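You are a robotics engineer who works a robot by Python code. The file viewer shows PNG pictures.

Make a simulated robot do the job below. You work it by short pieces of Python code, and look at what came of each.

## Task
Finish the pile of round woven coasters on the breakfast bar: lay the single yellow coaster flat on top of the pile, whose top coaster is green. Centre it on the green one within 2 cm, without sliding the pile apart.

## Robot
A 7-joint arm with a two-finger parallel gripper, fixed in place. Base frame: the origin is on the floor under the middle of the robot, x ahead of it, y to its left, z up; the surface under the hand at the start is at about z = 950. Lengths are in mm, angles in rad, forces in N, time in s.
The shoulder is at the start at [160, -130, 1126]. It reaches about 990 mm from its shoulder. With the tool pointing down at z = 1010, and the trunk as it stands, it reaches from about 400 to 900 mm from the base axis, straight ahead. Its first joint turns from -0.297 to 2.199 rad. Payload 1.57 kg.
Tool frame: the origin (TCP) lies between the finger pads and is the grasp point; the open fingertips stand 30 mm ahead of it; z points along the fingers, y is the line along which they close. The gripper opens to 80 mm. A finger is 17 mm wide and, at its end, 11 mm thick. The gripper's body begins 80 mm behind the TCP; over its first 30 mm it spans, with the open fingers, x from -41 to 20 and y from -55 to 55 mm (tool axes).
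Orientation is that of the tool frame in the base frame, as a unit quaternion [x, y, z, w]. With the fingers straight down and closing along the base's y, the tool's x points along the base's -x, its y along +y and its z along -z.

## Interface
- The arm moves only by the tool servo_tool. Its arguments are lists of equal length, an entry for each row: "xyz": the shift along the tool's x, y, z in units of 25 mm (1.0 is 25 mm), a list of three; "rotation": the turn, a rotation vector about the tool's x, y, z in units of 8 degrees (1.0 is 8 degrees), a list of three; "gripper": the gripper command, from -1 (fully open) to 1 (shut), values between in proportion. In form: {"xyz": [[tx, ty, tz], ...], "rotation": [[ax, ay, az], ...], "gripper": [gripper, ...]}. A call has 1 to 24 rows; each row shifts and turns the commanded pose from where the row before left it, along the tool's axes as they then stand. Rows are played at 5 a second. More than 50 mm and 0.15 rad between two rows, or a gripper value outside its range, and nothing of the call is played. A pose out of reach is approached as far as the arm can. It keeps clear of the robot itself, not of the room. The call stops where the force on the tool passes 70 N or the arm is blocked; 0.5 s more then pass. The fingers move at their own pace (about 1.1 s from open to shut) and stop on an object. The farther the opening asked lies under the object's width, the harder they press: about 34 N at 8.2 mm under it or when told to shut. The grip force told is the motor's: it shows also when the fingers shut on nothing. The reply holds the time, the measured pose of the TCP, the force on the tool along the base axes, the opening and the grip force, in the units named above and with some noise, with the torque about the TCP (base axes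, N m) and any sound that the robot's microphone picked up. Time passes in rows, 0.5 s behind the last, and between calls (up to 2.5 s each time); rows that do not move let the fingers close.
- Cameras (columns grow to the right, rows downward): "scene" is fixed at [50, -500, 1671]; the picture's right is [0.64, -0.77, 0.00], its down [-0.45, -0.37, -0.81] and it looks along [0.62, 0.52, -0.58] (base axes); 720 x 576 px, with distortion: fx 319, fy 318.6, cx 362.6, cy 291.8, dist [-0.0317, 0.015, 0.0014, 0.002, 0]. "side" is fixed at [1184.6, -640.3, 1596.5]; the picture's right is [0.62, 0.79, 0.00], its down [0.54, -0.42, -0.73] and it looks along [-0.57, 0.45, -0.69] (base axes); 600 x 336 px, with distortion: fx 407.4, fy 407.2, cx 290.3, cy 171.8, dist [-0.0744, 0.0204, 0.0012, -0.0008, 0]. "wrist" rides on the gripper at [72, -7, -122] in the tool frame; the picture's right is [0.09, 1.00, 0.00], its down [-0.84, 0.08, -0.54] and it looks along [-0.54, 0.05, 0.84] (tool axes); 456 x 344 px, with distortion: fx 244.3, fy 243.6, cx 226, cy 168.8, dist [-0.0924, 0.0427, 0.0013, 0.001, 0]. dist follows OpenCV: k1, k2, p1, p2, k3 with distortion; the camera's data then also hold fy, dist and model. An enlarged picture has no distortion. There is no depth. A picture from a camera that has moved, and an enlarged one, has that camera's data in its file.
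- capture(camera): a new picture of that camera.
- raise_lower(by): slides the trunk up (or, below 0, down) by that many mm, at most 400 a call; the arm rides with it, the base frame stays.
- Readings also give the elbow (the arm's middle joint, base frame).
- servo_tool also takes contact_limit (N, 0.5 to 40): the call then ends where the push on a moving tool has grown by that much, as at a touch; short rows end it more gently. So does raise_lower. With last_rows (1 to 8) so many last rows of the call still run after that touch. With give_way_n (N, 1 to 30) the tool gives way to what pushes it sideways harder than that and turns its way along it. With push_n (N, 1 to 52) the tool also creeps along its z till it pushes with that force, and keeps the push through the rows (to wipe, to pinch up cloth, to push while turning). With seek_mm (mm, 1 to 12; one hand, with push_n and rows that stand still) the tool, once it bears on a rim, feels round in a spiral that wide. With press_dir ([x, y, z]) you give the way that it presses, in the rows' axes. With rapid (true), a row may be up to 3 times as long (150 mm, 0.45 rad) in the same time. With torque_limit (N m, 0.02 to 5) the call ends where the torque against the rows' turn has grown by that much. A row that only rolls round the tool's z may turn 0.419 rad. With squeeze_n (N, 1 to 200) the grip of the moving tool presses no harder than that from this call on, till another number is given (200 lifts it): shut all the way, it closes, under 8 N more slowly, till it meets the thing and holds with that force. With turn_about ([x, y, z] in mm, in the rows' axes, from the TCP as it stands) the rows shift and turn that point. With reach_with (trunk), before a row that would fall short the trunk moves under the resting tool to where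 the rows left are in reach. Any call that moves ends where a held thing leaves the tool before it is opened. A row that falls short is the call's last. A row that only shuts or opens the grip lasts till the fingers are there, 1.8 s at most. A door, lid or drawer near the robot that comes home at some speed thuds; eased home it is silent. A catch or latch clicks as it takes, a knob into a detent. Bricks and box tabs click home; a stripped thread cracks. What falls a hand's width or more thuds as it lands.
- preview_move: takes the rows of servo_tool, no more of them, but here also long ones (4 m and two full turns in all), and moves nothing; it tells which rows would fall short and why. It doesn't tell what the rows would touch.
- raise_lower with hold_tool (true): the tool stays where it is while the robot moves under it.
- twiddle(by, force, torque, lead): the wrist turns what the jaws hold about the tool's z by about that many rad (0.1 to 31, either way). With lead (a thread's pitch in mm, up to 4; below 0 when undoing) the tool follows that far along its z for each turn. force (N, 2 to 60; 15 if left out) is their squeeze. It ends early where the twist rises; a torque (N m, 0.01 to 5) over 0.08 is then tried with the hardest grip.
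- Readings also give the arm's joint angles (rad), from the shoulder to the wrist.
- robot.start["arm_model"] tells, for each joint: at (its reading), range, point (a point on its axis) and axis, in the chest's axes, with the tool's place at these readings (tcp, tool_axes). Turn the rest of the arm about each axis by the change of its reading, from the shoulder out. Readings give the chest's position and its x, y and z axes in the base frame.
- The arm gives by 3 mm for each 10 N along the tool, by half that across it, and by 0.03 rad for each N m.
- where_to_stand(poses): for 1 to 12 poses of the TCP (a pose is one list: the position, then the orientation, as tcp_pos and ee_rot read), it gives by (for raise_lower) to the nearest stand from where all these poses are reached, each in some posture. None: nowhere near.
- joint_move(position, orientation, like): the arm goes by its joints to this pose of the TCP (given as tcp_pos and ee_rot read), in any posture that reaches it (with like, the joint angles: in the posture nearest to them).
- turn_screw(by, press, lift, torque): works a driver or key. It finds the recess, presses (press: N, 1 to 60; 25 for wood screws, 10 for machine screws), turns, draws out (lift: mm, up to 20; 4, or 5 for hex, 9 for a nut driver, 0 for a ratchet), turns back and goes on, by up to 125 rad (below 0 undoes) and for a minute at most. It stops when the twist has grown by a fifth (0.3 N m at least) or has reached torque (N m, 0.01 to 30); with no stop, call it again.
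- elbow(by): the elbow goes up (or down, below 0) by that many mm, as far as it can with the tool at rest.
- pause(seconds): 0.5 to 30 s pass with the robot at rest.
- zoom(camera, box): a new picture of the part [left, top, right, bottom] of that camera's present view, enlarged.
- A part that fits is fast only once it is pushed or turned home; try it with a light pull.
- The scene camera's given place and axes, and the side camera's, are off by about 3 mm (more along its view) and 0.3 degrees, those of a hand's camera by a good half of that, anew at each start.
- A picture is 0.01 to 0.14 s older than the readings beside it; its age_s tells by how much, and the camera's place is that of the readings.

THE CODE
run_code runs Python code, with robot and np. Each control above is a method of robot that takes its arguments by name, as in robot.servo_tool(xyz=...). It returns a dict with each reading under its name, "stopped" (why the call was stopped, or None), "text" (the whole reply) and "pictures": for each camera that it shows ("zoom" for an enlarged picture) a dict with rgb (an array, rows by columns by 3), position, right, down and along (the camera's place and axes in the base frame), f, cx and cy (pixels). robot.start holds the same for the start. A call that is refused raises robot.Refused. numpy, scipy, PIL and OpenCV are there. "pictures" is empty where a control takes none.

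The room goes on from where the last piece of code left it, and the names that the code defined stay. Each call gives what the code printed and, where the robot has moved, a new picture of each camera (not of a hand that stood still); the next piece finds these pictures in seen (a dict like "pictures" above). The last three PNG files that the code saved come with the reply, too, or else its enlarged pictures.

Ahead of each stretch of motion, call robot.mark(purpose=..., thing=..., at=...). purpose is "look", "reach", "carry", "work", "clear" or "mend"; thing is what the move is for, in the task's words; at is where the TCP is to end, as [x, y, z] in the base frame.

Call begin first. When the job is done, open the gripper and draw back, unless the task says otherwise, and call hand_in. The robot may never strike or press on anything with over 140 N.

Request:
begin()

```text
The code runs in /workdir/runs/start0.
time_s: 0.0
tcp_pos: [708.7, -34.9, 1211.6]
ee_rot: [0.0, 1.0, 0.0, 0.0]
force: [-0.1, 0.6, -0.7]
ft_torque: [-0.01, 0.0, 0.01]
opening: 80.1
grip_force: 0.1
joint angles: [-0.187, 0.419, -0.023, 1.372, 0.009, 1.351, 0.164]
elbow: [357.8, -94.8, 1479.2]
trunk travel left (down, up): [-701.0, 89.0]
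chest position: [160.1, 0.4, 1126.2]
chest axes: [[1.0, -0.0002, -0.0005], [0.0002, 1.0, -0.0003], [0.0005, 0.0003, 1.0]]
at 0 s; pictures: scene, wrist, side
```

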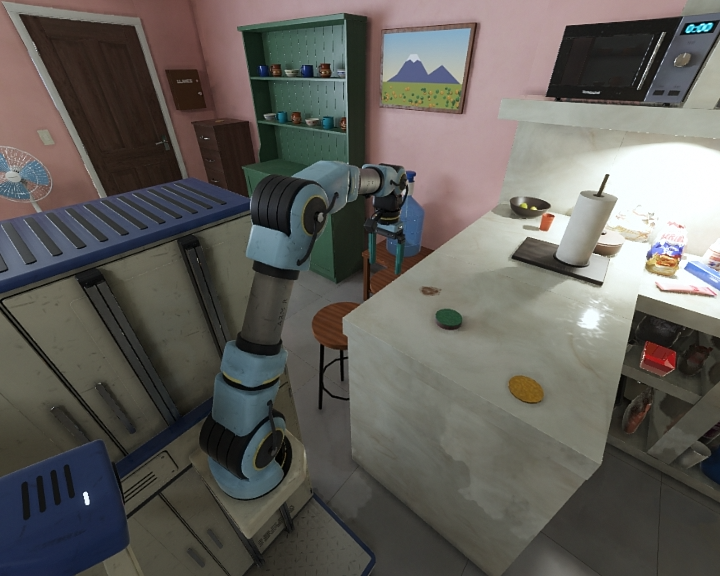

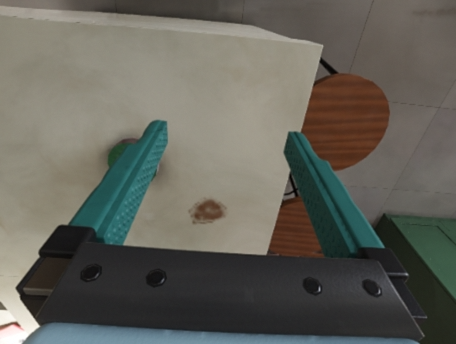

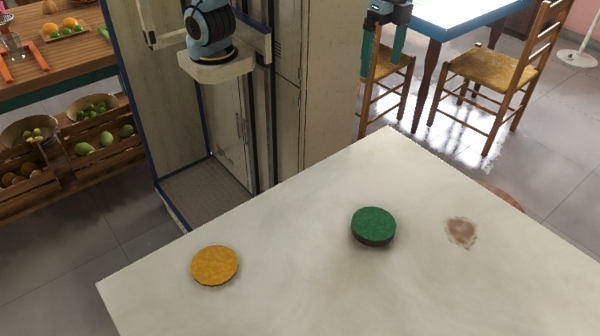

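```python
from PIL import Image
import cv2, json
print(robot.start.keys())
print(robot.start['arm_model'])
Z={}
for name,cam,box in [('sy','side',[175,230,255,300]),('sg','side',[333,190,413,260]),('cy','scene',[490,355,565,425]),('cg','scene',[415,285,485,350])]:
    r=robot.zoom(camera=cam,box=box)
    p=r['pictures']['zoom']; Z[name]=p
    print(name,r['text'],{k:(v if k!='rgb' else v.shape) for k,v in p.items()})
    Image.fromarray(p['rgb']).save(name+'.png')
```

```text
dict_keys(['stopped', 'text', 'time_s', 'tcp_pos', 'ee_rot', 'force', 'ft_torque', 'opening', 'grip_force', 'joint angles', 'elbow', 'trunk travel left (down, up)', 'chest position', 'chest axes', 'pictures', 'arm_model'])
{'at': [-0.18605, 0.41905, -0.02339, 1.372, 0.00942, 1.35054, 0.16319], 'range': [[-0.2618, 2.16421], [-0.31416, 2.70526], [-2.56563, 2.56563], [0.03491, 2.56563], [-2.86234, 2.86234], [-2.00713, 2.00713], [-3.00197, 3.00197]], 'point': [[-0.6, -130.3, -99.6], [-0.6, -130.3, 0.4], [47.6, -121.3, 110.9], [195.5, -94.4, 352.6], [313.9, -74.6, 365.8], [547.8, -36.2, 312.9], [547.9, -36.2, 242.9]], 'axis': [[0.0005, 0.0003, -1.0], [-0.185, 0.9827, 0.0002], [0.3994, 0.075, 0.9137], [-0.164, 0.9864, -0.0093], [0.9631, 0.1581, -0.2179], [-0.162, 0.9868, 0.0], [0.0007, 0.0001, -1.0]], 'slides': [False, False, False, False, False, False, False], 'tcp': [548.0, -36.2, 87.9], 'tool_axes': [[-1.0, 0.0006, -0.0007], [0.0006, 1.0, 0.0001], [0.0007, 0.0001, -1.0]]}
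sy 4.65 times; it has an f, cx and cy of its own {'position': array([1184.6, -640.3, 1596.5]), 'right': array([0.6176, 0.7865, 0.    ]), 'down': array([ 0.5408, -0.4247, -0.726 ]), 'along': array([-0.571 ,  0.4484, -0.6876]), 'f': 1894.1, 'cx': 653.0, 'cy': -271.1, 'age_s': 0.097, 'rgb': (332, 600, 3)}
sg 4.69 times; it has an f, cx and cy of its own {'position': array([1184.6, -640.3, 1596.5]), 'right': array([0.6176, 0.7865, 0.    ]), 'down': array([ 0.5408, -0.4247, -0.726 ]), 'along': array([-0.571 ,  0.4484, -0.6876]), 'f': 1910.4, 'cx': -91.1, 'cy': -85.7, 'age_s': 0.097, 'rgb': (332, 600, 3)}
cy 8.15 times; it has an f, cx and cy of its own {'position': array([  50., -500., 1671.]), 'right': array([ 0.6414, -0.7672,  0.    ]), 'down': array([-0.4468, -0.3735, -0.8129]), 'along': array([ 0.6237,  0.5214, -0.5823]), 'f': 2598.5, 'cx': -991.4, 'cy': -516.6, 'age_s': 0.081, 'rgb': (579, 720, 3)}
cg 8.87 times; it has an f, cx and cy of its own {'position': array([  50., -500., 1671.]), 'right': array([ 0.6414, -0.7672,  0.    ]), 'down': array([-0.4468, -0.3735, -0.8129]), 'along': array([ 0.6237,  0.5214, -0.5823]), 'f': 2828.7, 'cx': -416.6, 'cy': 60.8, 'age_s': 0.081, 'rgb': (579, 720, 3)}
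at 0 s; pictures: sg.png, cy.png, cg.png
```

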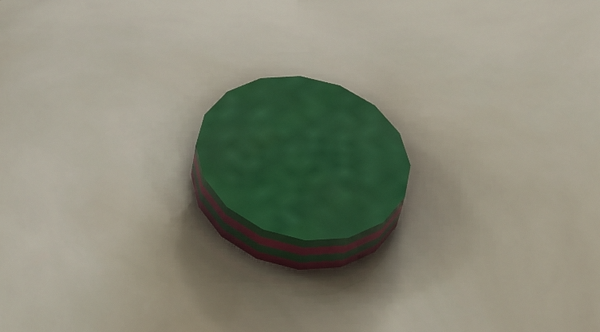

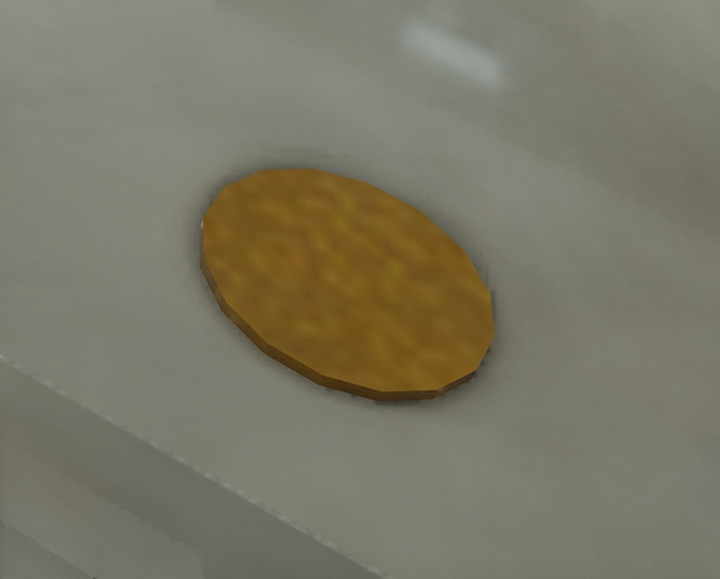

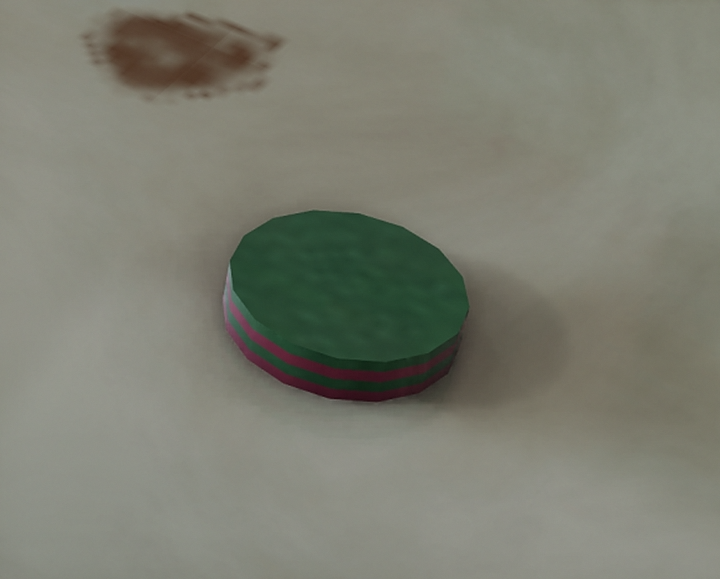

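View /workdir/runs/start0/sy.png

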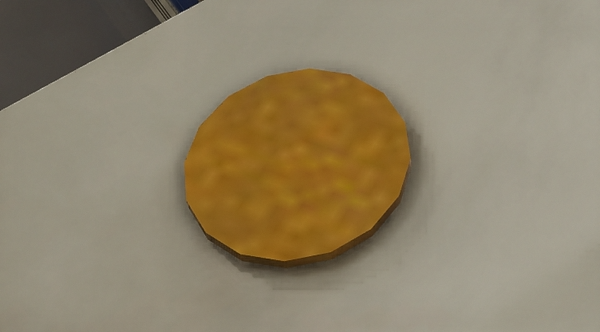

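```python
def ray(p,u,v):
    if 'dist' in p and p.get('dist') is not None:
        K=np.array([[p['f'],0,p['cx']],[0,p.get('fy',p['f']),p['cy']],[0,0,1]])
        x,y=cv2.undistortPoints(np.array([[[u,v]]],float),K,np.array(p['dist'],float))[0,0]
    else:
        x,y=(u-p['cx'])/p['f'],(v-p['cy'])/p['f']
    d=np.array(p['along'])+x*np.array(p['right'])+y*np.array(p['down'])
    return np.array(p['position'],float),d/np.linalg.norm(d)
def onz(p,u,v,z):
    o,d=ray(p,u,v); return o+d*(z-o[2])/d[2]
def tri(*obs):
    A=np.zeros((3,3));b=np.zeros(3);R=[]
    for p,u,v in obs:
        o,d=ray(p,u,v);M=np.eye(3)-np.outer(d,d);A+=M;b+=M@o;R.append((o,M))
    x=np.linalg.solve(A,b)
    return x,[np.linalg.norm(M@(x-o)) for o,M in R]
def proj(p,X):
    q=np.array(X,float)-p['position'];z=q@p['along']
    x,y=q@p['right']/z,q@p['down']/z
    if p.get('dist') is not None:
        k1,k2,p1,p2,k3=p['dist'];r2=x*x+y*y;s=1+k1*r2+k2*r2**2+k3*r2**3
        x,y=x*s+2*p1*x*y+p2*(r2+2*x*x),y*s+p1*(r2+2*y*y)+2*p2*x*y
    return np.stack([p['cx']+p['f']*x,p['cy']+p.get('fy',p['f'])*y],-1)
def circ(P):
    P=np.array(P)[:,:2];A=np.c_[2*P,np.ones(len(P))];s=np.linalg.lstsq(A,(P**2).sum(1),rcond=None)[0]
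    r=np.sqrt(s[2]+s[0]**2+s[1]**2);return s[:2].round(1),round(r,1),np.std(np.linalg.norm(P-s[:2],axis=1)).round(2)
V={'sy':[(310,68),(350,74),(383,93),(404,123),(411,160),(401,197),(372,231),(330,253),(283,261),(239,254),(205,232),(186,199),(184,161),(198,124),(228,93),(268,75)],
'sg':[(299,76),(340,85),(376,105),(401,133),(410,166),(404,198),(381,223),(346,238),(303,240),(260,229),(223,207),(201,177),(196,145),(205,115),(227,92),(261,79)],
'cy':[(267,169),(315,168),(368,182),(419,210),(461,248),(488,291),(494,334),(477,370),(439,390),(382,392),(322,375),(268,346),(226,304),(204,258),(204,218),(227,184)],
'cg':[(315,210),(359,213),(403,226),(440,248),(463,277),(469,307),(457,335),(427,354),(385,362),(337,358),(291,343),(254,319),(233,290),(230,260),(245,234),(275,217)]}
for k,v in V.items():
    for z in (950,956,960,970,975,980):
        print(k,z,circ([onz(Z[k],*uv,z) for uv in v]))
S=robot.start['pictures']
print({k:v for k,v in S['wrist'].items() if k!='rgb'})
print(tri((S['scene'],343,319),(S['side'],390,126),(S['wrist'],323,44)))
print(tri((S['scene'],601,465),(S['side'],96,284)))
for n,uv in [('scene',(343,319)),('scene',(601,465)),('side',(390,126)),('side',(96,284)),('wrist',(323,44)),('side',(119,335)),('scene',(637,295))]:
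    print(n,onz(S[n],*uv,950))
```

```text
sy 950 (array([ 757.3, -485.8]), np.float64(45.5), np.float64(0.51))
sy 956 (array([ 761.3, -487.2]), np.float64(45.0), np.float64(0.51))
sy 960 (array([ 763.9, -488.2]), np.float64(44.8), np.float64(0.5))
sy 970 (array([ 770.6, -490.6]), np.float64(44.1), np.float64(0.5))
sy 975 (array([ 773.9, -491.8]), np.float64(43.7), np.float64(0.49))
sy 980 (array([ 777.2, -492.9]), np.float64(43.4), np.float64(0.49))
sg 950 (array([ 872.9, -178.2]), np.float64(46.3), np.float64(0.46))
sg 956 (array([ 875.8, -182.5]), np.float64(45.8), np.float64(0.45))
sg 960 (array([ 877.7, -185.4]), np.float64(45.5), np.float64(0.45))
sg 970 (array([ 882.5, -192.5]), np.float64(44.8), np.float64(0.44))
sg 975 (array([ 885. , -196.1]), np.float64(44.5), np.float64(0.44))
sg 980 (array([ 887.4, -199.7]), np.float64(44.1), np.float64(0.44))
cy 950 (array([ 760. , -488.8]), np.float64(45.5), np.float64(0.27))
cy 956 (array([ 754.1, -488.9]), np.float64(45.1), np.float64(0.27))
cy 960 (array([ 750.2, -488.9]), np.float64(44.9), np.float64(0.27))
cy 970 (array([ 740.3, -489.1]), np.float64(44.2), np.float64(0.26))
cy 975 (array([ 735.4, -489.2]), np.float64(43.9), np.float64(0.26))
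cy 980 (array([ 730.5, -489.3]), np.float64(43.6), np.float64(0.26))
cg 950 (array([ 900.2, -182.6]), np.float64(46.5), np.float64(0.19))
cg 956 (array([ 893.2, -185.2]), np.float64(46.1), np.float64(0.18))
cg 960 (array([ 888.4, -187. ]), np.float64(45.9), np.float64(0.18))
cg 970 (array([ 876.6, -191.4]), np.float64(45.2), np.float64(0.18))
cg 975 (array([ 870.8, -193.6]), np.float64(44.9), np.float64(0.18))
cg 980 (array([ 864.9, -195.8]), np.float64(44.6), np.float64(0.18))
{'position': array([ 638.5,  -43. , 1334.2]), 'right': array([-9.210e-02,  9.957e-01,  6.000e-04]), 'down': array([0.8376, 0.0772, 0.5408]), 'along': array([ 0.5385,  0.0503, -0.8411]), 'f': 244.3, 'cx': 226.0, 'cy': 168.8, 'fy': 243.6, 'dist': array([-0.0924,  0.0427,  0.0013,  0.001 ,  0.    ]), 'model': 'radial', 'age_s': 0.022}
(array([661.97979657, 104.32963798, 939.83576027]), [np.float64(2.1908234634336323), np.float64(3.995899950165221), np.float64(3.963252525581008)])
(array([ 658.37393139, -682.15444108,  945.42703313]), [np.float64(2.8847852034672457), np.float64(2.8847852034673425)])
scene [654.17195944  93.73740741 950.        ]
scene [ 654.57307278 -683.9313461   950.        ]
side [671.83897679  96.75793964 950.        ]
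side [ 662.75664112 -679.02305738  950.        ]
wrist [657.64960511  99.36251997 950.        ]
side [ 780.89323522 -681.9030901   950.        ]
scene [1489.10232738 -681.80774562  950.        ]
at 0 s; pictures: none, as the robot has not moved
```

```python
for name,cam,box in [('sh','side',[340,0,440,90]),('ch','scene',[345,155,435,285]),('ce','scene',[430,350,620,500])]:
    r=robot.zoom(camera=cam,box=box)
    p=r['pictures']['zoom']; Z[name]=p
    Image.fromarray(p['rgb']).save(name+'.png')
```

```text
at 0 s; pictures: sh.png, ch.png, ce.png
```

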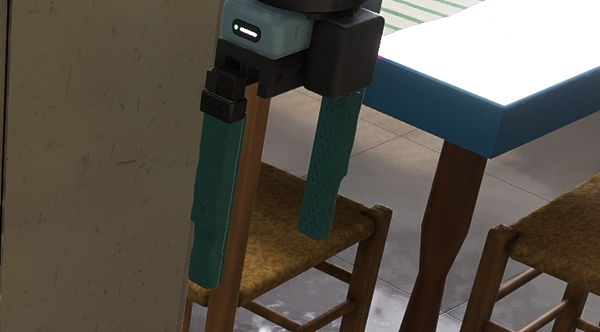

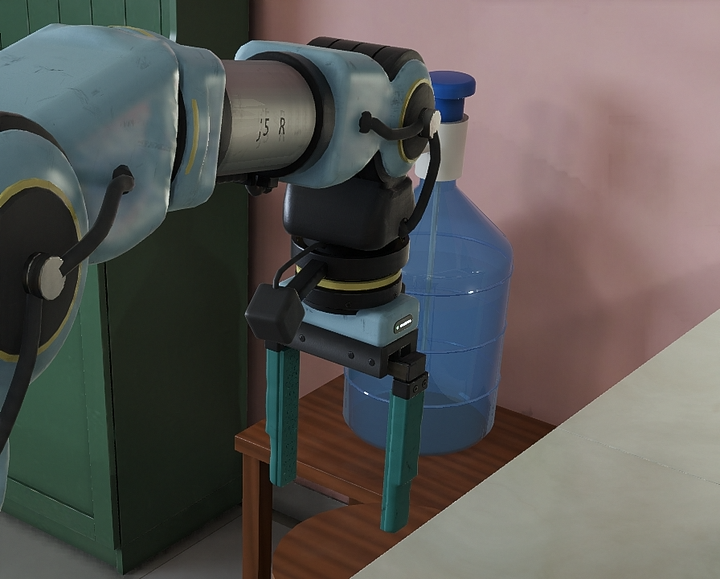

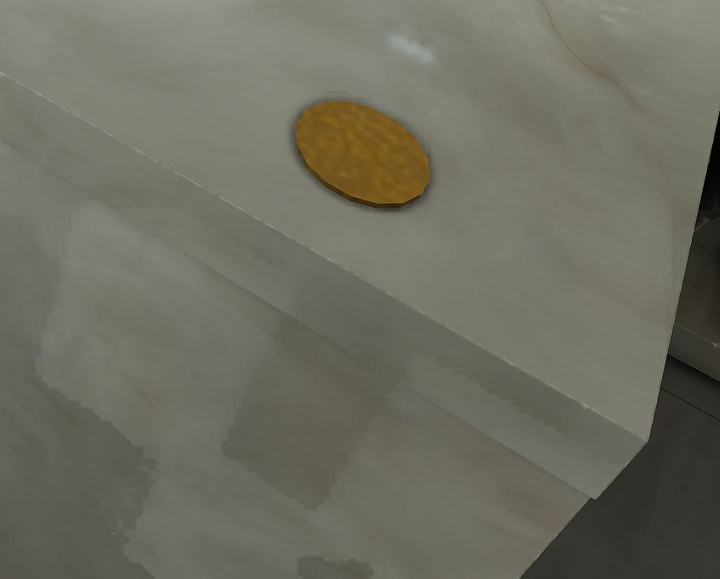

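```python
from scipy.spatial.transform import Rotation as Rot, Slerp
from scipy.optimize import least_squares
for z in (944,946,948):
    print(z,[onz(Z['ce'],*uv,z).round(1) for uv in [(0,72),(220,197),(350,272),(648,440)]],[onz(Z['sy'],*uv,z).round(1) for uv in [(0,110),(203,0)]])
def height(p,top,bot,ztop):
    X=onz(p,*top,ztop)
    r=least_squares(lambda h: proj(p,X-np.array([0,0,h[0]]))-np.array(bot),[5.]);return r.x,r.fun
print(height(Z['cy'],(382,392),(377,400),951.6),height(Z['cy'],(439,390),(433,398),951.6),height(Z['sy'],(372,231),(373,239),951.6))
print(height(Z['cg'],(385,362),(374,402),967),height(Z['sg'],(303,240),(298,269),967))
AM=robot.start['arm_model']
def fk(q,chest=np.array(robot.start['chest position']),pts=False):
    R=np.eye(3);t=np.zeros(3);P=[]
    for i in range(7):
        a=np.array(AM['axis'][i]);a=a/np.linalg.norm(a);p=np.array(AM['point'][i])
        P.append(R@p+t+chest)
        Ri=Rot.from_rotvec(a*(q[i]-AM['at'][i])).as_matrix()
        t=R@(p-Ri@p)+t;R=R@Ri
    out=(R@np.array(AM['tcp'])+t+chest,R@np.array(AM['tool_axes']).T)
    return out+(np.array(P),) if pts else out
print(fk(robot.start['joint angles']))
def Rside(pitch,yaw,s):
    # tool z at `pitch` deg below level, heading `yaw`; s=+1: tool y up
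    p,y=np.radians(pitch),np.radians(yaw)
    z=np.array([np.cos(p)*np.cos(y),np.cos(p)*np.sin(y),-np.sin(p)])
    up=np.array([np.sin(p)*np.cos(y),np.sin(p)*np.sin(y),np.cos(p)])
    Y=s*up;return np.c_[np.cross(Y,z),Y,z]
Rdown=Rot.from_quat([0,1,0,0]).as_matrix()
lo,hi=np.array(AM['range']).T
def ik(p,R,q0,chest=np.array(robot.start['chest position']),w=3):
    def f(q):
        a,B=fk(q,chest);return np.r_[a-p,300*Rot.from_matrix(B@R.T).as_rotvec(),w*(q-q0)]
    r=least_squares(f,np.clip(q0,lo+1e-4,hi-1e-4),bounds=(lo,hi));return r.x,np.linalg.norm(r.fun[:6])
def track(poses,q,n=10,**k):
    p0,R0=fk(q,**k)
    for p1,R1 in poses:
        sl=Slerp([0,1],Rot.from_matrix([R0,R1]));e=0
        for t in np.linspace(0,1,n+1)[1:]:
            q,ee=ik(p0+(np.array(p1)-p0)*t,sl(t).as_matrix(),q,**k);e=max(e,ee)
        print(np.round(p1),q.round(2),round(e,1),'elbow',fk(q,pts=True,**k)[2][3].round())
        p0,R0=np.array(p1,float),R1
    return q
for s in (1,-1):
    print('s',s)
    track([([815,-487,977],Rdown),([725,-487,977],Rdown),([680,-487,1020],Rdown),([580,-487,949],Rside(0,0,s)),([615,-487,949],Rside(0,0,s)),([640,-440,1040],Rside(10,0,s)),([808,-189,980],Rside(25,0,s))],np.array(robot.start['joint angles']))
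```

```text
944 [array([ 660.6, -247.5,  944. ]), array([ 660.5, -424.7,  944. ]), array([ 659.7, -514.2,  944. ]), array([ 660.6, -685.4,  944. ])] [array([ 656.2, -568.5,  944. ]), array([ 656.7, -474.8,  944. ])]
946 [array([ 658.9, -248.2,  946. ]), array([ 658.9, -424.9,  946. ]), array([ 658. , -514.1,  946. ]), array([ 658.9, -684.8,  946. ])] [array([ 657.8, -568.7,  946. ]), array([ 658.4, -475.3,  946. ])]
948 [array([ 657.2, -248.9,  948. ]), array([ 657.2, -425.1,  948. ]), array([ 656.3, -514.1,  948. ]), array([ 657.2, -684.3,  948. ])] [array([ 659.4, -568.9,  948. ]), array([ 660. , -475.8,  948. ])]
(array([4.51334947]), array([0.78990562, 0.39900759])) (array([4.70050158]), array([1.42981974, 0.75166828])) (array([5.69039436]), array([ 0.47505636, -0.08912885]))
(array([20.37682973]), array([2.16476949, 0.47575319])) (array([19.47034143]), array([-1.61765846, -0.37697062]))
(array([ 707.8877424 ,  -35.20560786, 1214.12651626]), array([[-1.00000037e+00,  1.21917403e-05,  3.32975306e-04],
       [ 1.20503262e-05,  1.00000016e+00, -2.14024063e-04],
       [-3.33037951e-04, -2.14440002e-04, -1.00000017e+00]]))
s 1
[ 815 -487  977] [ 0.48  1.19 -0.07  0.59  0.06  1.36 -0.52] 0.1 elbow [ 503. -312. 1238.]
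[ 725 -487  977] [ 0.53  0.9  -0.07  1.19  0.06  1.05 -0.6 ] 0.0 elbow [ 452. -303. 1346.]
[ 680 -487 1020] [ 0.56  0.75 -0.07  1.35  0.06  1.04 -0.64] 0.0 elbow [ 416. -293. 1393.]
[ 580 -487  949] [ 1.63  1.19  0.64  2.11  1.86  1.02 -1.79] 0.0 elbow [ 158. -516. 1248.]
[ 615 -487  949] [ 1.57  1.21  0.67  2.06  1.92  0.99 -1.8 ] 0.0 elbow [ 184. -517. 1242.]
[ 640 -440 1040] [ 1.53  0.87  0.79  2.23  2.21  0.81 -1.76] 0.0 elbow [ 202. -454. 1365.]
[ 808 -189  980] [-0.23  0.79 -0.44  2.09  2.86  0.88 -1.14] 0.3 elbow [ 465.  -76. 1387.]
s -1
[ 815 -487  977] [ 0.48  1.19 -0.07  0.59  0.06  1.36 -0.52] 0.1 elbow [ 503. -312. 1238.]
[ 725 -487  977] [ 0.53  0.9  -0.07  1.19  0.06  1.05 -0.6 ] 0.0 elbow [ 452. -303. 1346.]
[ 680 -487 1020] [ 0.56  0.75 -0.07  1.35  0.06  1.04 -0.64] 0.0 elbow [ 416. -293. 1393.]
[ 580 -487  949] [ 1.13  1.02  0.07  2.11 -1.09 -1.51 -1.59] 0.0 elbow [ 317. -457. 1305.]
[ 615 -487  949] [ 1.09  1.03  0.1   2.06 -1.04 -1.47 -1.56] 0.0 elbow [ 333. -451. 1302.]
[ 640 -440 1040] [ 0.98  0.68  0.13  2.23 -0.93 -1.19 -1.43] 0.0 elbow [ 320. -363. 1416.]
[ 808 -189  980] [ 0.34  0.75  0.25  2.09 -0.09 -0.79 -1.73] 0.0 elbow [ 447. -221. 1397.]
at 0 s; pictures: none, as the robot has not moved
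```

```python
last=robot.start
def pose(r=None):
    r=r or last
    return np.array(r['tcp_pos'],float),Rot.from_quat(r['ee_rot']).as_matrix()
def G(w): return float(np.clip(1-2*w/80,-1,1))
def rows(traj,start=None):
    p,R=start or pose();X=[];A=[];Gs=[]
    for p1,R1,g in traj:
        X.append((R.T@(np.array(p1)-p)/25).tolist());A.append((Rot.from_matrix(R.T@R1).as_rotvec()/np.radians(8)).tolist());Gs.append(float(g))
        p,R=np.array(p1,float),R1
    return dict(xyz=X,rotation=A,gripper=Gs)
def ease(t): t=np.clip(t,0,1);return t*t*(3-2*t)
def bez(P,t):
    P=[np.array(p,float) for p in P]
    while len(P)>1:P=[a+(b-a)*t for a,b in zip(P,P[1:])]
    return P[0]
def curve(ctrl,R1,g0,g1,n,start=None,rw=(0,1),gw=(0,1)):
    p,R=start or pose();P=[p]+list(ctrl)
    u=np.linspace(0,1,200);C=np.array([bez(P,t) for t in u]);L=np.r_[0,np.cumsum(np.linalg.norm(np.diff(C,axis=0),axis=1))]
    sl=Slerp([0,1],Rot.from_matrix([R,R1]));T=[]
    for i in range(1,n+1):
        t=i/n
        T.append((bez(P,np.interp(ease(t)*L[-1],L,u)),sl(ease((t-rw[0])/(rw[1]-rw[0]))).as_matrix(),g0+(g1-g0)*np.clip((t-gw[0])/(gw[1]-gw[0]),0,1)))
    return T
def peak(r): return round(np.linalg.norm(r['xyz'],axis=1).max()*25,1),round(np.linalg.norm(r['rotation'],axis=1).max()*np.radians(8),3)
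def go(traj,start=None,**k):
    global last
    last=robot.servo_tool(**rows(traj,start),**k);print(last['text']);return last
T1=curve([[780,-330,1180],[817,-487,1110],[817,-487,992]],Rdown,-1,G(36),20,gw=(0.2,0.6))
print(peak(rows(T1)));print(robot.preview_move(**rows(T1))['text'])
for s,y1,y2 in ((1,0,35),(1,20,35),(-1,-15,0)):
    W=[([817,-487,992],Rdown,0),([817,-487,977],Rdown,0),([723,-487,977],Rdown,0),([720,-487,1010],Rdown,0),([580,-487,949],Rside(0,y1,s),0),([615,-487,949],Rside(0,y1,s),0),([640,-440,1040],Rside(10,y1,s),0),([815,-230,980],Rside(25,y2,s),0)]
    print(s,y1,robot.preview_move(**rows(W))['text'])
```

```text
(np.float64(41.3), np.float64(0.0))
every row is in reach
1 0 every row is in reach
1 20 every row is in reach
-1 -15 every row is in reach
at 0 s; pictures: scene, wrist, side
```

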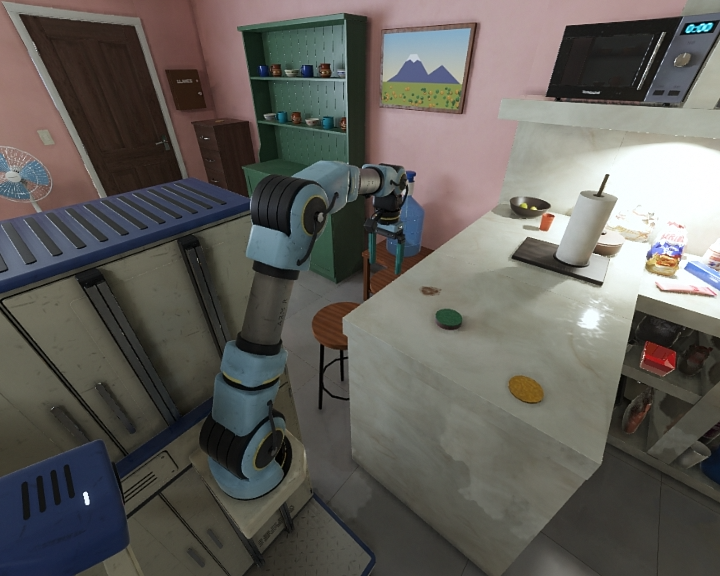

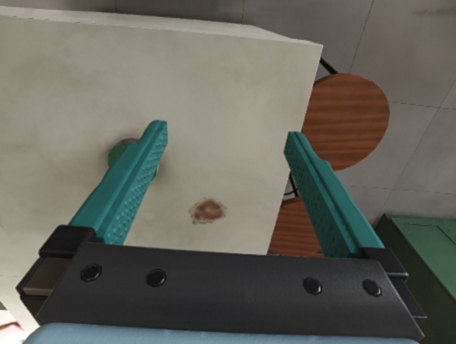

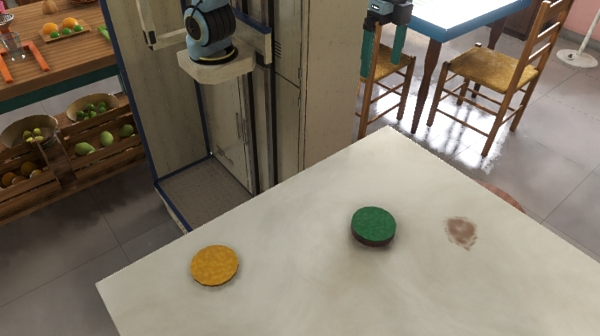

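```python
robot.mark(purpose="reach",thing="yellow coaster",at=[817,-487,977])
T1=curve([[780,-330,1180],[817,-487,1110],[817,-487,990]],Rdown,-1,G(36),20,gw=(0.2,0.6))
go(T1)
def zz(name,cam,box):
    p=robot.zoom(camera=cam,box=[int(b) for b in box])['pictures']['zoom'];Z[name]=p;Image.fromarray(p['rgb']).save(name+'.png');return p
zz('s1','side',[175,230,265,310]);zz('c1','scene',[490,340,575,420]);zz('w1','wrist',[120,0,350,175]);
```

```text
time_s: 5.2
tcp_pos: [816.5, -489.1, 990.7]
ee_rot: [0.002, 1.0, 0.0, -0.003]
force: [0.6, 0.9, -0.5]
ft_torque: [0.01, 0.05, -0.01]
opening: 35.8
grip_force: 0.1
joint angles: [0.511, 1.206, 0.045, 0.52, -0.047, 1.421, -0.483]
elbow: [503.2, -320.3, 1236.4]
joints allow a turn about the tool's z of: [3.665, -2.618]
trunk travel left (down, up): [-701.0, 89.0]
chest position: [161.6, -0.1, 1126.2]
chest axes: [[1.0, 0.0, -0.0007], [0.0, 1.0, 0.0003], [0.0007, -0.0003, 1.0]]
at 5 s; pictures: scene, wrist, side, s1.png, c1.png, w1.png
```

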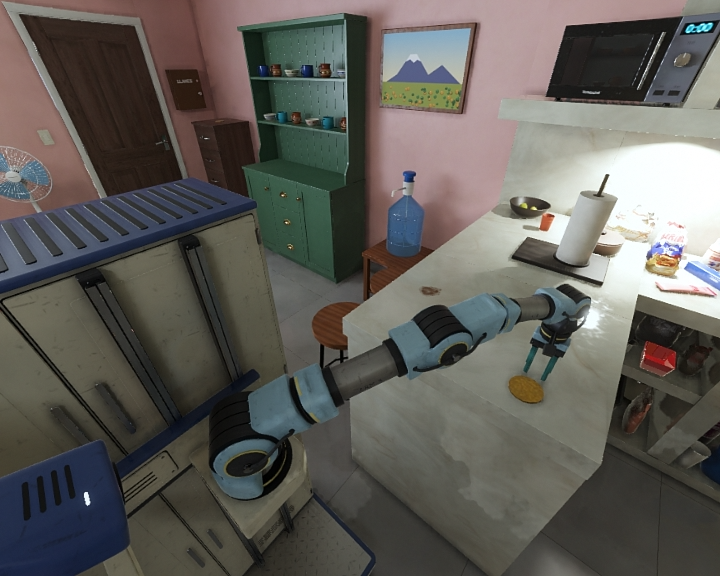

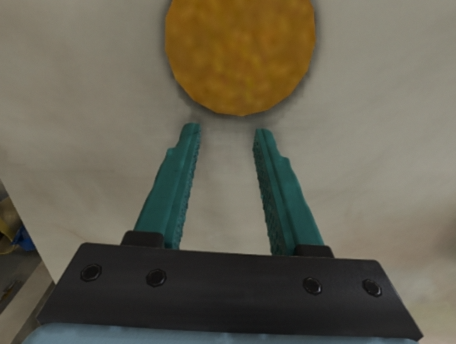

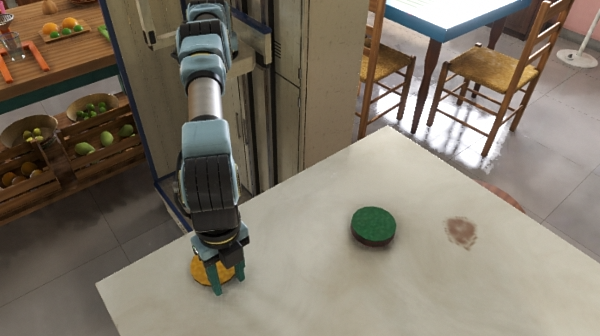

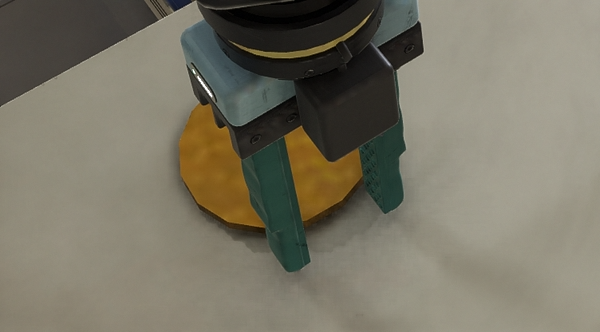

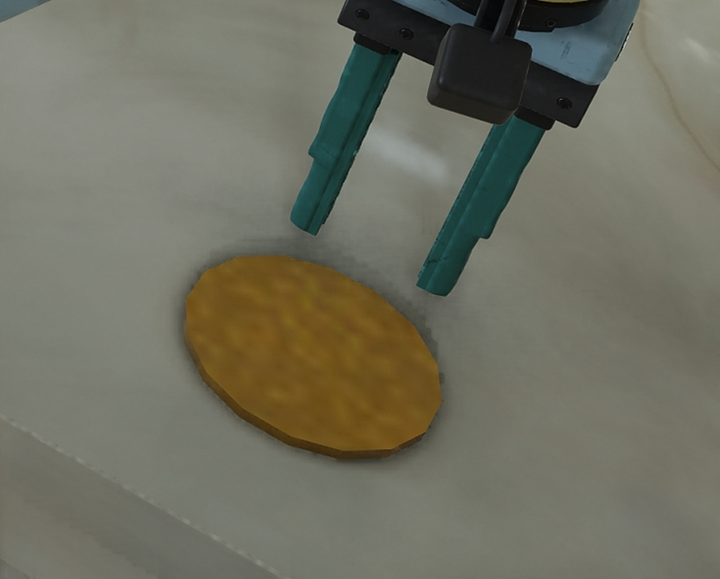

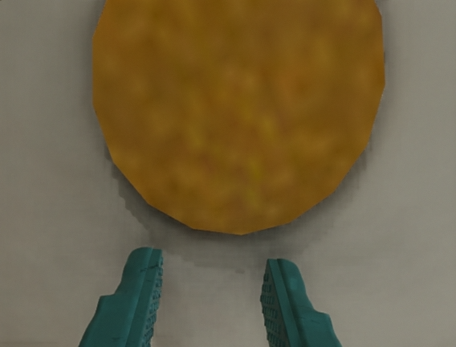

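```python
vv=[(93,39),(92,102),(112,161),(147,203),(193,229),(242,235),(291,222),(334,191),(367,145),(385,83),(382,15)]
for z in (949,951,953): print(z,circ([onz(Z['w1'],*uv,z) for uv in vv]))
print(onz(Z['w1'],161,249,960.7),onz(Z['w1'],267,259,960.7),onz(Z['w1'],133,249,960.7),onz(Z['w1'],294,263,960.7))
p,R=pose()
for n in ('w1','s1','c1'):
    print(n,[proj(Z[n],p+R@np.array([x,y,30])).round() for x in (8.5,-8.5) for y in (-29,-18,18,29)])
```

```text
949 (array([ 760.7, -486.9]), np.float64(46.6), np.float64(0.13))
951 (array([ 760.6, -487. ]), np.float64(46.0), np.float64(0.13))
953 (array([ 760.4, -487.1]), np.float64(45.5), np.float64(0.13))
[ 810.13352158 -508.61079957  960.7       ] [ 810.60914941 -470.81814895  960.7       ] [ 810.99710845 -518.43674858  960.7       ] [ 811.28637836 -460.93219643  960.7       ]
w1 [array([134., 240.]), array([166., 243.]), array([268., 252.]), array([298., 255.]), array([134., 284.]), array([164., 286.]), array([260., 294.]), array([289., 297.])]
s1 [array([269., 245.]), array([291., 231.]), array([362., 186.]), array([383., 172.]), array([289., 274.]), array([312., 259.]), array([383., 213.]), array([404., 199.])]
c1 [array([438., 293.]), array([408., 278.]), array([312., 231.]), array([283., 217.]), array([450., 266.]), array([421., 251.]), array([325., 205.]), array([297., 192.])]
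at 5 s; pictures: none, as the robot has not moved
```

```python
p,R=pose()
zs=[987,983,980,978.5,977.5,976.5,975.5,974.5,973.5,972.5,971.5]
T=[([816,min(-487,p[1]+1.1*(i+1)),z],R,G(36)) for i,z in enumerate(zs)]
go(T,contact_limit=3)
zz('s1','side',[175,230,265,310]);zz('c1','scene',[490,340,575,420]);zz('w1','wrist',[120,0,350,175]);
```

```text
time_s: 6.9
tcp_pos: [816.7, -486.2, 979.0]
ee_rot: [0.002, 1.0, 0.0, -0.003]
force: [-0.1, -0.9, 0.7]
ft_torque: [0.01, 0.0, -0.01]
opening: 35.7
grip_force: 0.1
joint angles: [0.508, 1.194, 0.045, 0.578, -0.047, 1.375, -0.478]
elbow: [500.2, -316.2, 1238.5]
joints allow a turn about the tool's z of: [3.665, -2.618]
trunk travel left (down, up): [-702.0, 88.0]
chest position: [161.5, -0.1, 1126.2]
chest axes: [[1.0, 0.0, -0.0007], [0.0, 1.0, 0.0003], [0.0007, -0.0003, 1.0]]
stopped in row 6: the force on the tool changed by as much as was asked; the commanded pose now lies on the row's line, as far along as the tool got
at 7 s; pictures: scene, wrist, side, s1.png, c1.png, w1.png
```

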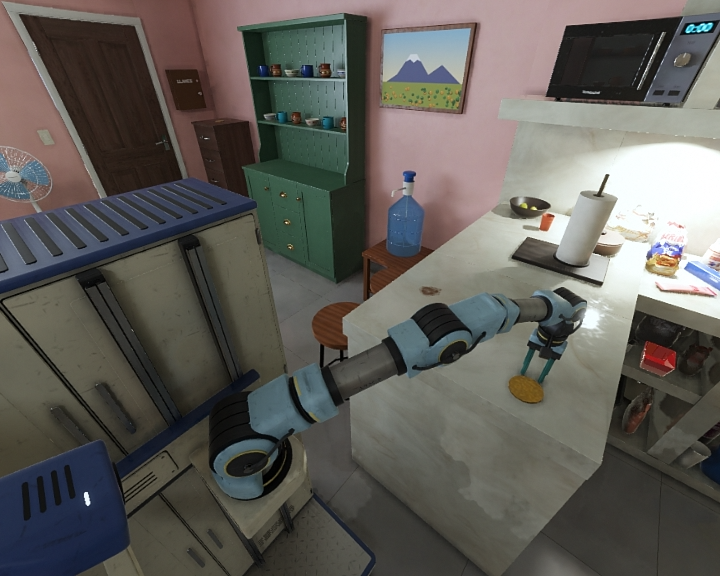

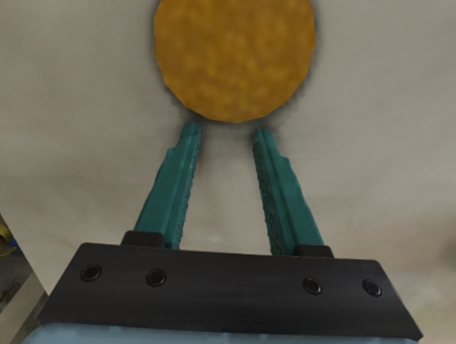

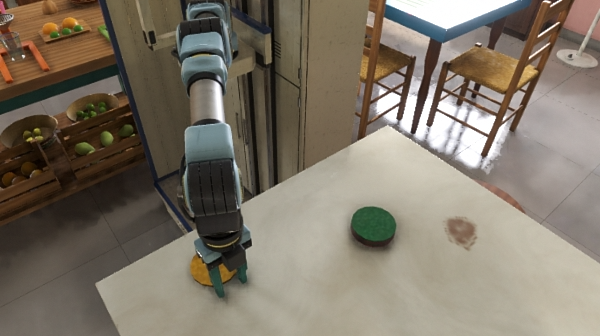

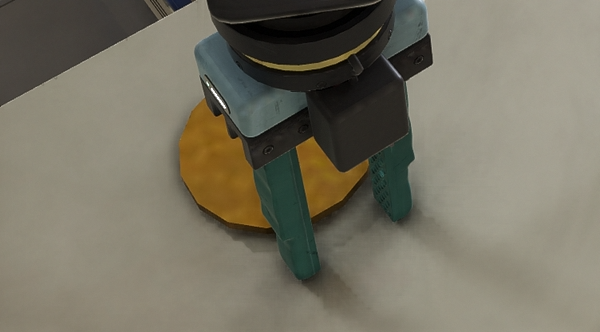

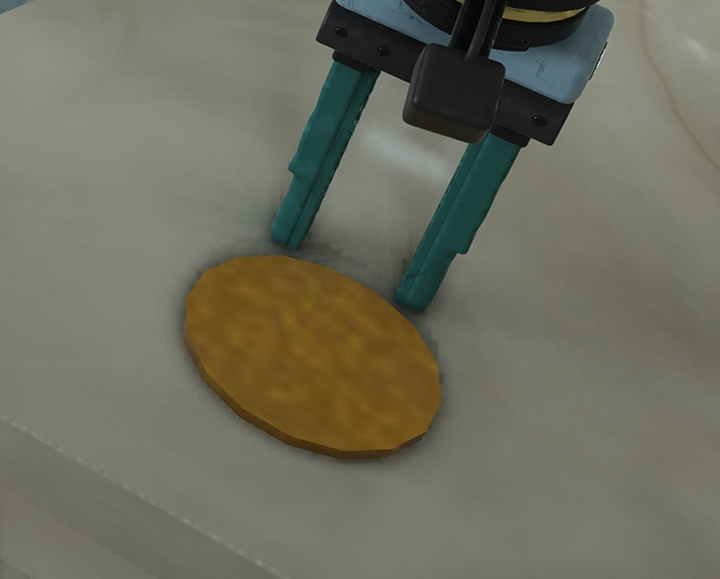

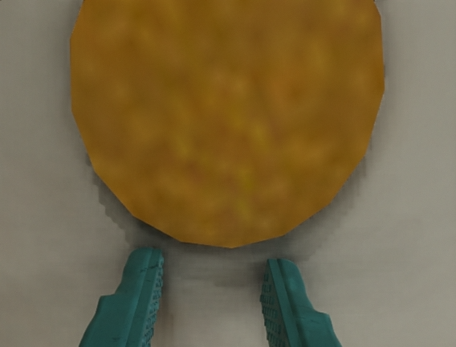

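```python
robot.mark(purpose="work",thing="yellow coaster",at=[723,-486,980])
p,R=pose()
n=13
T=[([p[0]+(723-p[0])*ease(i/n),p[1],p[2]+0.8],R,G(36)) for i in range(1,n+1)]
go(T)
zz('s1','side',[150,205,240,285]);zz('c1','scene',[470,365,555,445]);zz('w1','wrist',[60,0,420,200]);
```

```text
time_s: 9.8
tcp_pos: [722.2, -485.7, 979.8]
ee_rot: [0.002, 1.0, 0.0, -0.003]
force: [0.0, 0.7, 1.4]
ft_torque: [-0.04, -0.03, -0.03]
opening: 35.7
grip_force: 0.1
joint angles: [0.592, 0.887, 0.049, 1.211, -0.047, 1.049, -0.531]
elbow: [442.0, -315.8, 1352.8]
joints allow a turn about the tool's z of: [4.014, -2.793]
trunk travel left (down, up): [-702.0, 88.0]
chest position: [161.4, -0.1, 1126.2]
chest axes: [[1.0, 0.0, -0.0006], [0.0, 1.0, 0.0003], [0.0006, -0.0003, 1.0]]
at 10 s; pictures: scene, wrist, side, s1.png, c1.png, w1.png
```

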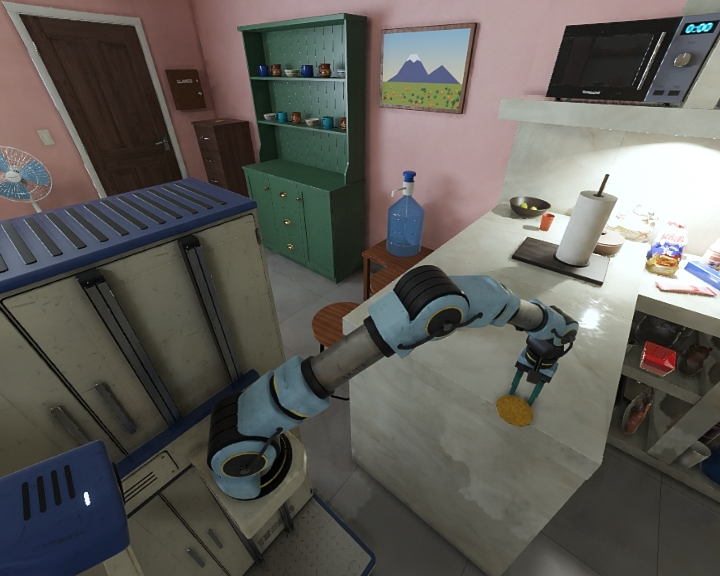

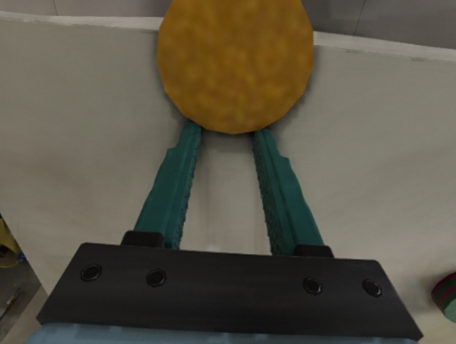

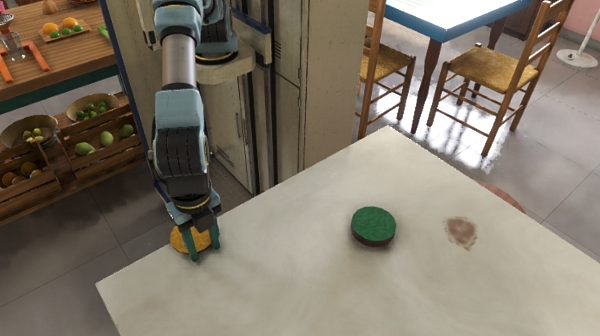

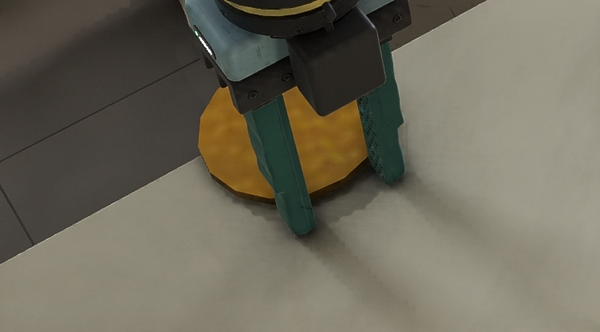

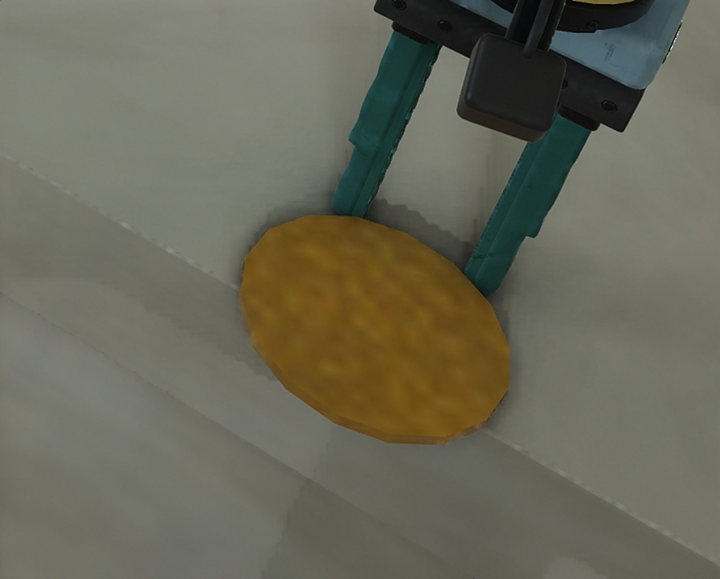

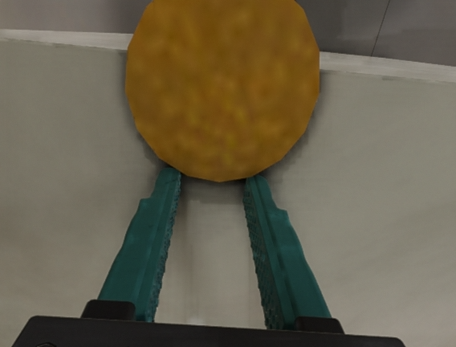

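```python
vv=[(142,12),(128,47),(125,87),(134,125),(154,156),(184,175),(220,182),(256,175),(287,154),(309,122),(319,84),(317,45),(303,10)]
for z in (952,954): print(z,circ([onz(Z['w1'],*uv,z) for uv in vv]))
print([onz(Z['w1'],*uv,949).round(1) for uv in [(0,39),(125,51),(322,69),(455,82)]])
vv=[(302,214),(349,216),(401,229),(449,259),(488,300),(509,344),(508,385),(486,418),(444,436),(393,435),(338,417),(288,382),(254,339),(240,293),(246,255),(268,228)]
print(circ([onz(Z['c1'],*uv,951.5) for uv in vv]))
print([onz(Z['c1'],*uv,946.5).round(1) for uv in [(125,225),(235,288),(487,429),(650,524)]])
print([onz(Z['s1'],*uv,946.5).round(1) for uv in [(0,264),(199,156),(486,0)]])
```

```text
952 (array([ 674.4, -485.4]), np.float64(45.8), np.float64(0.31))
954 (array([ 674.1, -485.5]), np.float64(45.2), np.float64(0.3))
[array([ 661.2, -585.1,  949. ]), array([ 661. , -530.5,  949. ]), array([ 660.3, -439.9,  949. ]), array([ 660.2, -375.5,  949. ])]
(array([ 672.2, -487.2]), np.float64(45.6), np.float64(0.37))
[array([ 658.1, -402. ,  946.5]), array([ 657.9, -444. ,  946.5]), array([ 658.7, -532. ,  946.5]), array([ 657.8, -584.4,  946.5])]
[array([ 658.2, -626.4,  946.5]), array([ 658.7, -528.4,  946.5]), array([ 659.3, -365.1,  946.5])]
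at 10 s; pictures: none, as the robot has not moved
```

```python
C0=np.array([674.2,-485.5,951.8]);RC=45.2;ZT=949.;PILE=np.array([883,-189.5,969.])
def tip(r=None):
    p,R=pose(r);return p+30*R[:,2],R
def totcp(T): return [(np.array(p)-30*R[:,2],R,g) for p,R,g in T]
def handpts(p,R,w):
    L=[[x,s*y,z] for x in (-8.5,8.5) for s in (1,-1) for y,z in ((w/2,30),(w/2+11,30),(w/2+12,10),(w/2+15,0),(w/2+15,-40),(w/2+15,-80))]
    B=[[x,y,z] for x in (-41,20) for y in (-55,55) for z in (-80,-110)]+[[x,y,z] for x in (55,95) for y in (-28,15) for z in (-100,-140)]+[[x,y,z] for x in (-55,55) for y in (-55,55) for z in (-140,-225,-270)]
    return p+np.array(L)@R.T,p+np.array(B)@R.T
def dbar(P): return np.hypot(np.maximum(660.6-P[:,0],0),np.maximum(P[:,2]-ZT,0)).min()
def dcyl(P,c,z0,z1): return np.hypot(np.maximum(np.linalg.norm(P[:,:2]-c[:2],axis=1)-RC,0),np.maximum(np.maximum(P[:,2]-z1,z0-P[:,2]),0)).min()
Rg=Rside(0,20,1);hg=Rg[:,2]
t0,R0=tip()
pre=C0-hg*(RC+14)
T2=totcp(curve([t0+[14,0,45],t0+[-5,0,85],pre-hg*25+[0,0,95],pre-hg*28+[0,0,0],pre],Rg,G(36),G(36),24,start=(t0,R0),rw=(0.08,0.96)))
for p,R,g in T2:
    F,B=handpts(p,R,36);print((p+30*R[:,2]).round(),round(dbar(F),1),round(dcyl(F,C0,949,954),1),round(dbar(B),1))
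print(peak(rows(T2)),robot.preview_move(**rows(T2))['text'])
q=track([(p,R) for p,R,g in T2[3::4]],np.array(last['joint angles']),n=4)
```

```text
[ 722. -486.  951.] 1.8 0.0 111.6
[ 723. -486.  954.] 4.7 0.0 114.5
[ 724. -486.  959.] 9.2 4.3 118.9
[ 725. -486.  965.] 14.7 10.2 123.5
[ 725. -486.  973.] 21.2 16.9 128.2
[ 723. -486.  982.] 28.4 23.5 132.6
[ 719. -487.  991.] 35.4 30.4 135.6
[ 712. -489. 1000.] 41.3 36.3 136.2
[ 702. -491. 1007.] 45.3 40.3 134.8
[ 691. -493. 1012.] 47.3 42.3 133.2
[ 679. -496. 1014.] 47.1 42.1 132.4
[ 666. -499. 1015.] 45.8 39.9 124.4
[ 653. -501. 1013.] 45.9 35.8 118.7
[ 641. -504. 1009.] 44.2 31.4 116.3
[ 630. -506. 1004.] 44.4 28.5 117.5
[ 621. -508.  996.] 46.0 27.7 121.8
[ 614. -509.  987.] 48.3 27.7 127.8
[ 610. -510.  978.] 50.6 28.1 134.2
[ 608. -510.  969.] 50.8 27.9 138.8
[ 608. -510.  961.] 49.7 26.9 139.9
[ 611. -508.  956.] 46.7 25.4 138.1
[ 615. -507.  953.] 43.0 23.5 135.0
[ 618. -506.  952.] 40.1 21.8 132.4
[ 619. -506.  952.] 39.1 21.1 131.4
(np.float64(16.0), np.float64(0.135)) every row is in reach
[ 724. -487.  995.] [ 0.61  0.88  0.07  1.18 -0.01  1.08 -0.53] 0.0 elbow [ 435. -321. 1353.]
[ 706. -496. 1028.] [ 0.81  0.82  0.19  1.24  0.22  1.09 -0.58] 0.0 elbow [ 387. -357. 1372.]
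[ 650. -512. 1036.] [ 1.14  0.8   0.37  1.46  0.59  1.03 -0.75] 0.0 elbow [ 303. -411. 1381.]
[ 597. -523. 1007.] [ 1.46  0.94  0.53  1.67  0.96  1.01 -0.99] 0.0 elbow [ 218. -470. 1338.]
[ 581. -521.  964.] [ 1.6   1.15  0.62  1.76  1.19  1.03 -1.17] 0.0 elbow [ 170. -512. 1260.]
[ 590. -516.  952.] [ 1.61  1.23  0.65  1.78  1.26  1.02 -1.22] 0.0 elbow [ 166. -521. 1232.]
at 10 s; pictures: scene, wrist, side
```

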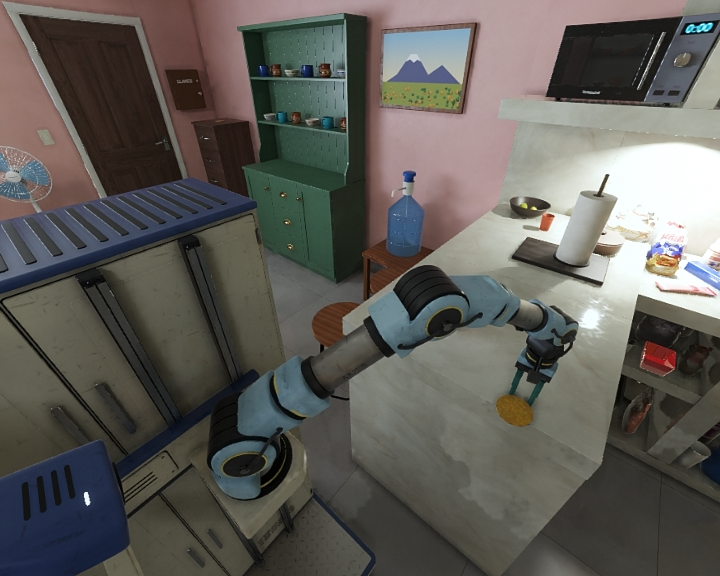

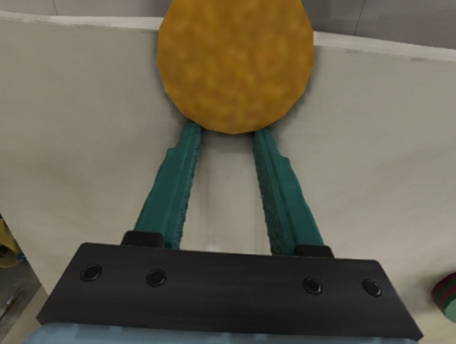

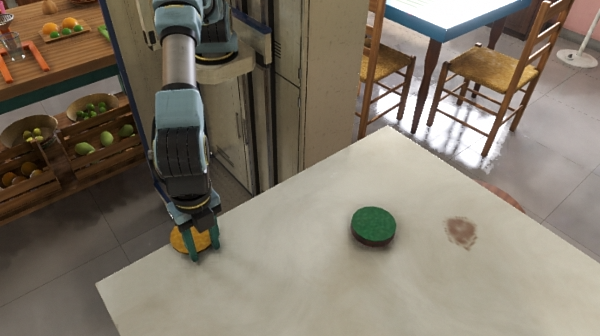

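```python
gtcp=C0-hg*(RC-13)-30*hg
robot.mark(purpose="reach",thing="yellow coaster",at=gtcp.round().tolist())
T2=[(p+np.array([1.2*max(0,1-i/6),0,0]),R,g) for i,(p,R,g) in enumerate(T2)]
go(T2)
print(tip()[0],pre,np.degrees(Rot.from_matrix(pose()[1]@Rg.T).as_rotvec()))
zz('s1','side',[130,195,220,275]);zz('c1','scene',[470,375,555,455]);zz('w1','wrist',[130,0,330,190]);
```

```text
time_s: 14.9
tcp_pos: [590.4, -516.7, 952.1]
ee_rot: [0.401, 0.58, 0.581, 0.406]
force: [-0.1, -0.8, 0.2]
ft_torque: [0.0, -0.01, -0.02]
opening: 35.7
grip_force: 0.0
joint angles: [1.616, 1.236, 0.651, 1.768, 1.248, 1.03, -1.222]
elbow: [167.0, -522.4, 1230.1]
joints allow a turn about the tool's z of: [4.189, -2.967]
trunk travel left (down, up): [-702.0, 88.0]
chest position: [160.1, -0.2, 1126.8]
chest axes: [[1.0, 0.0, -0.0003], [0.0, 1.0, 0.0006], [0.0003, -0.0006, 1.0]]
[ 618.51896382 -506.24535723  952.25594269] [ 618.57019685 -505.74759248  951.8       ] [-0.16603953 -0.37842684  0.39440943]
at 15 s; pictures: scene, wrist, side, s1.png, c1.png, w1.png
```

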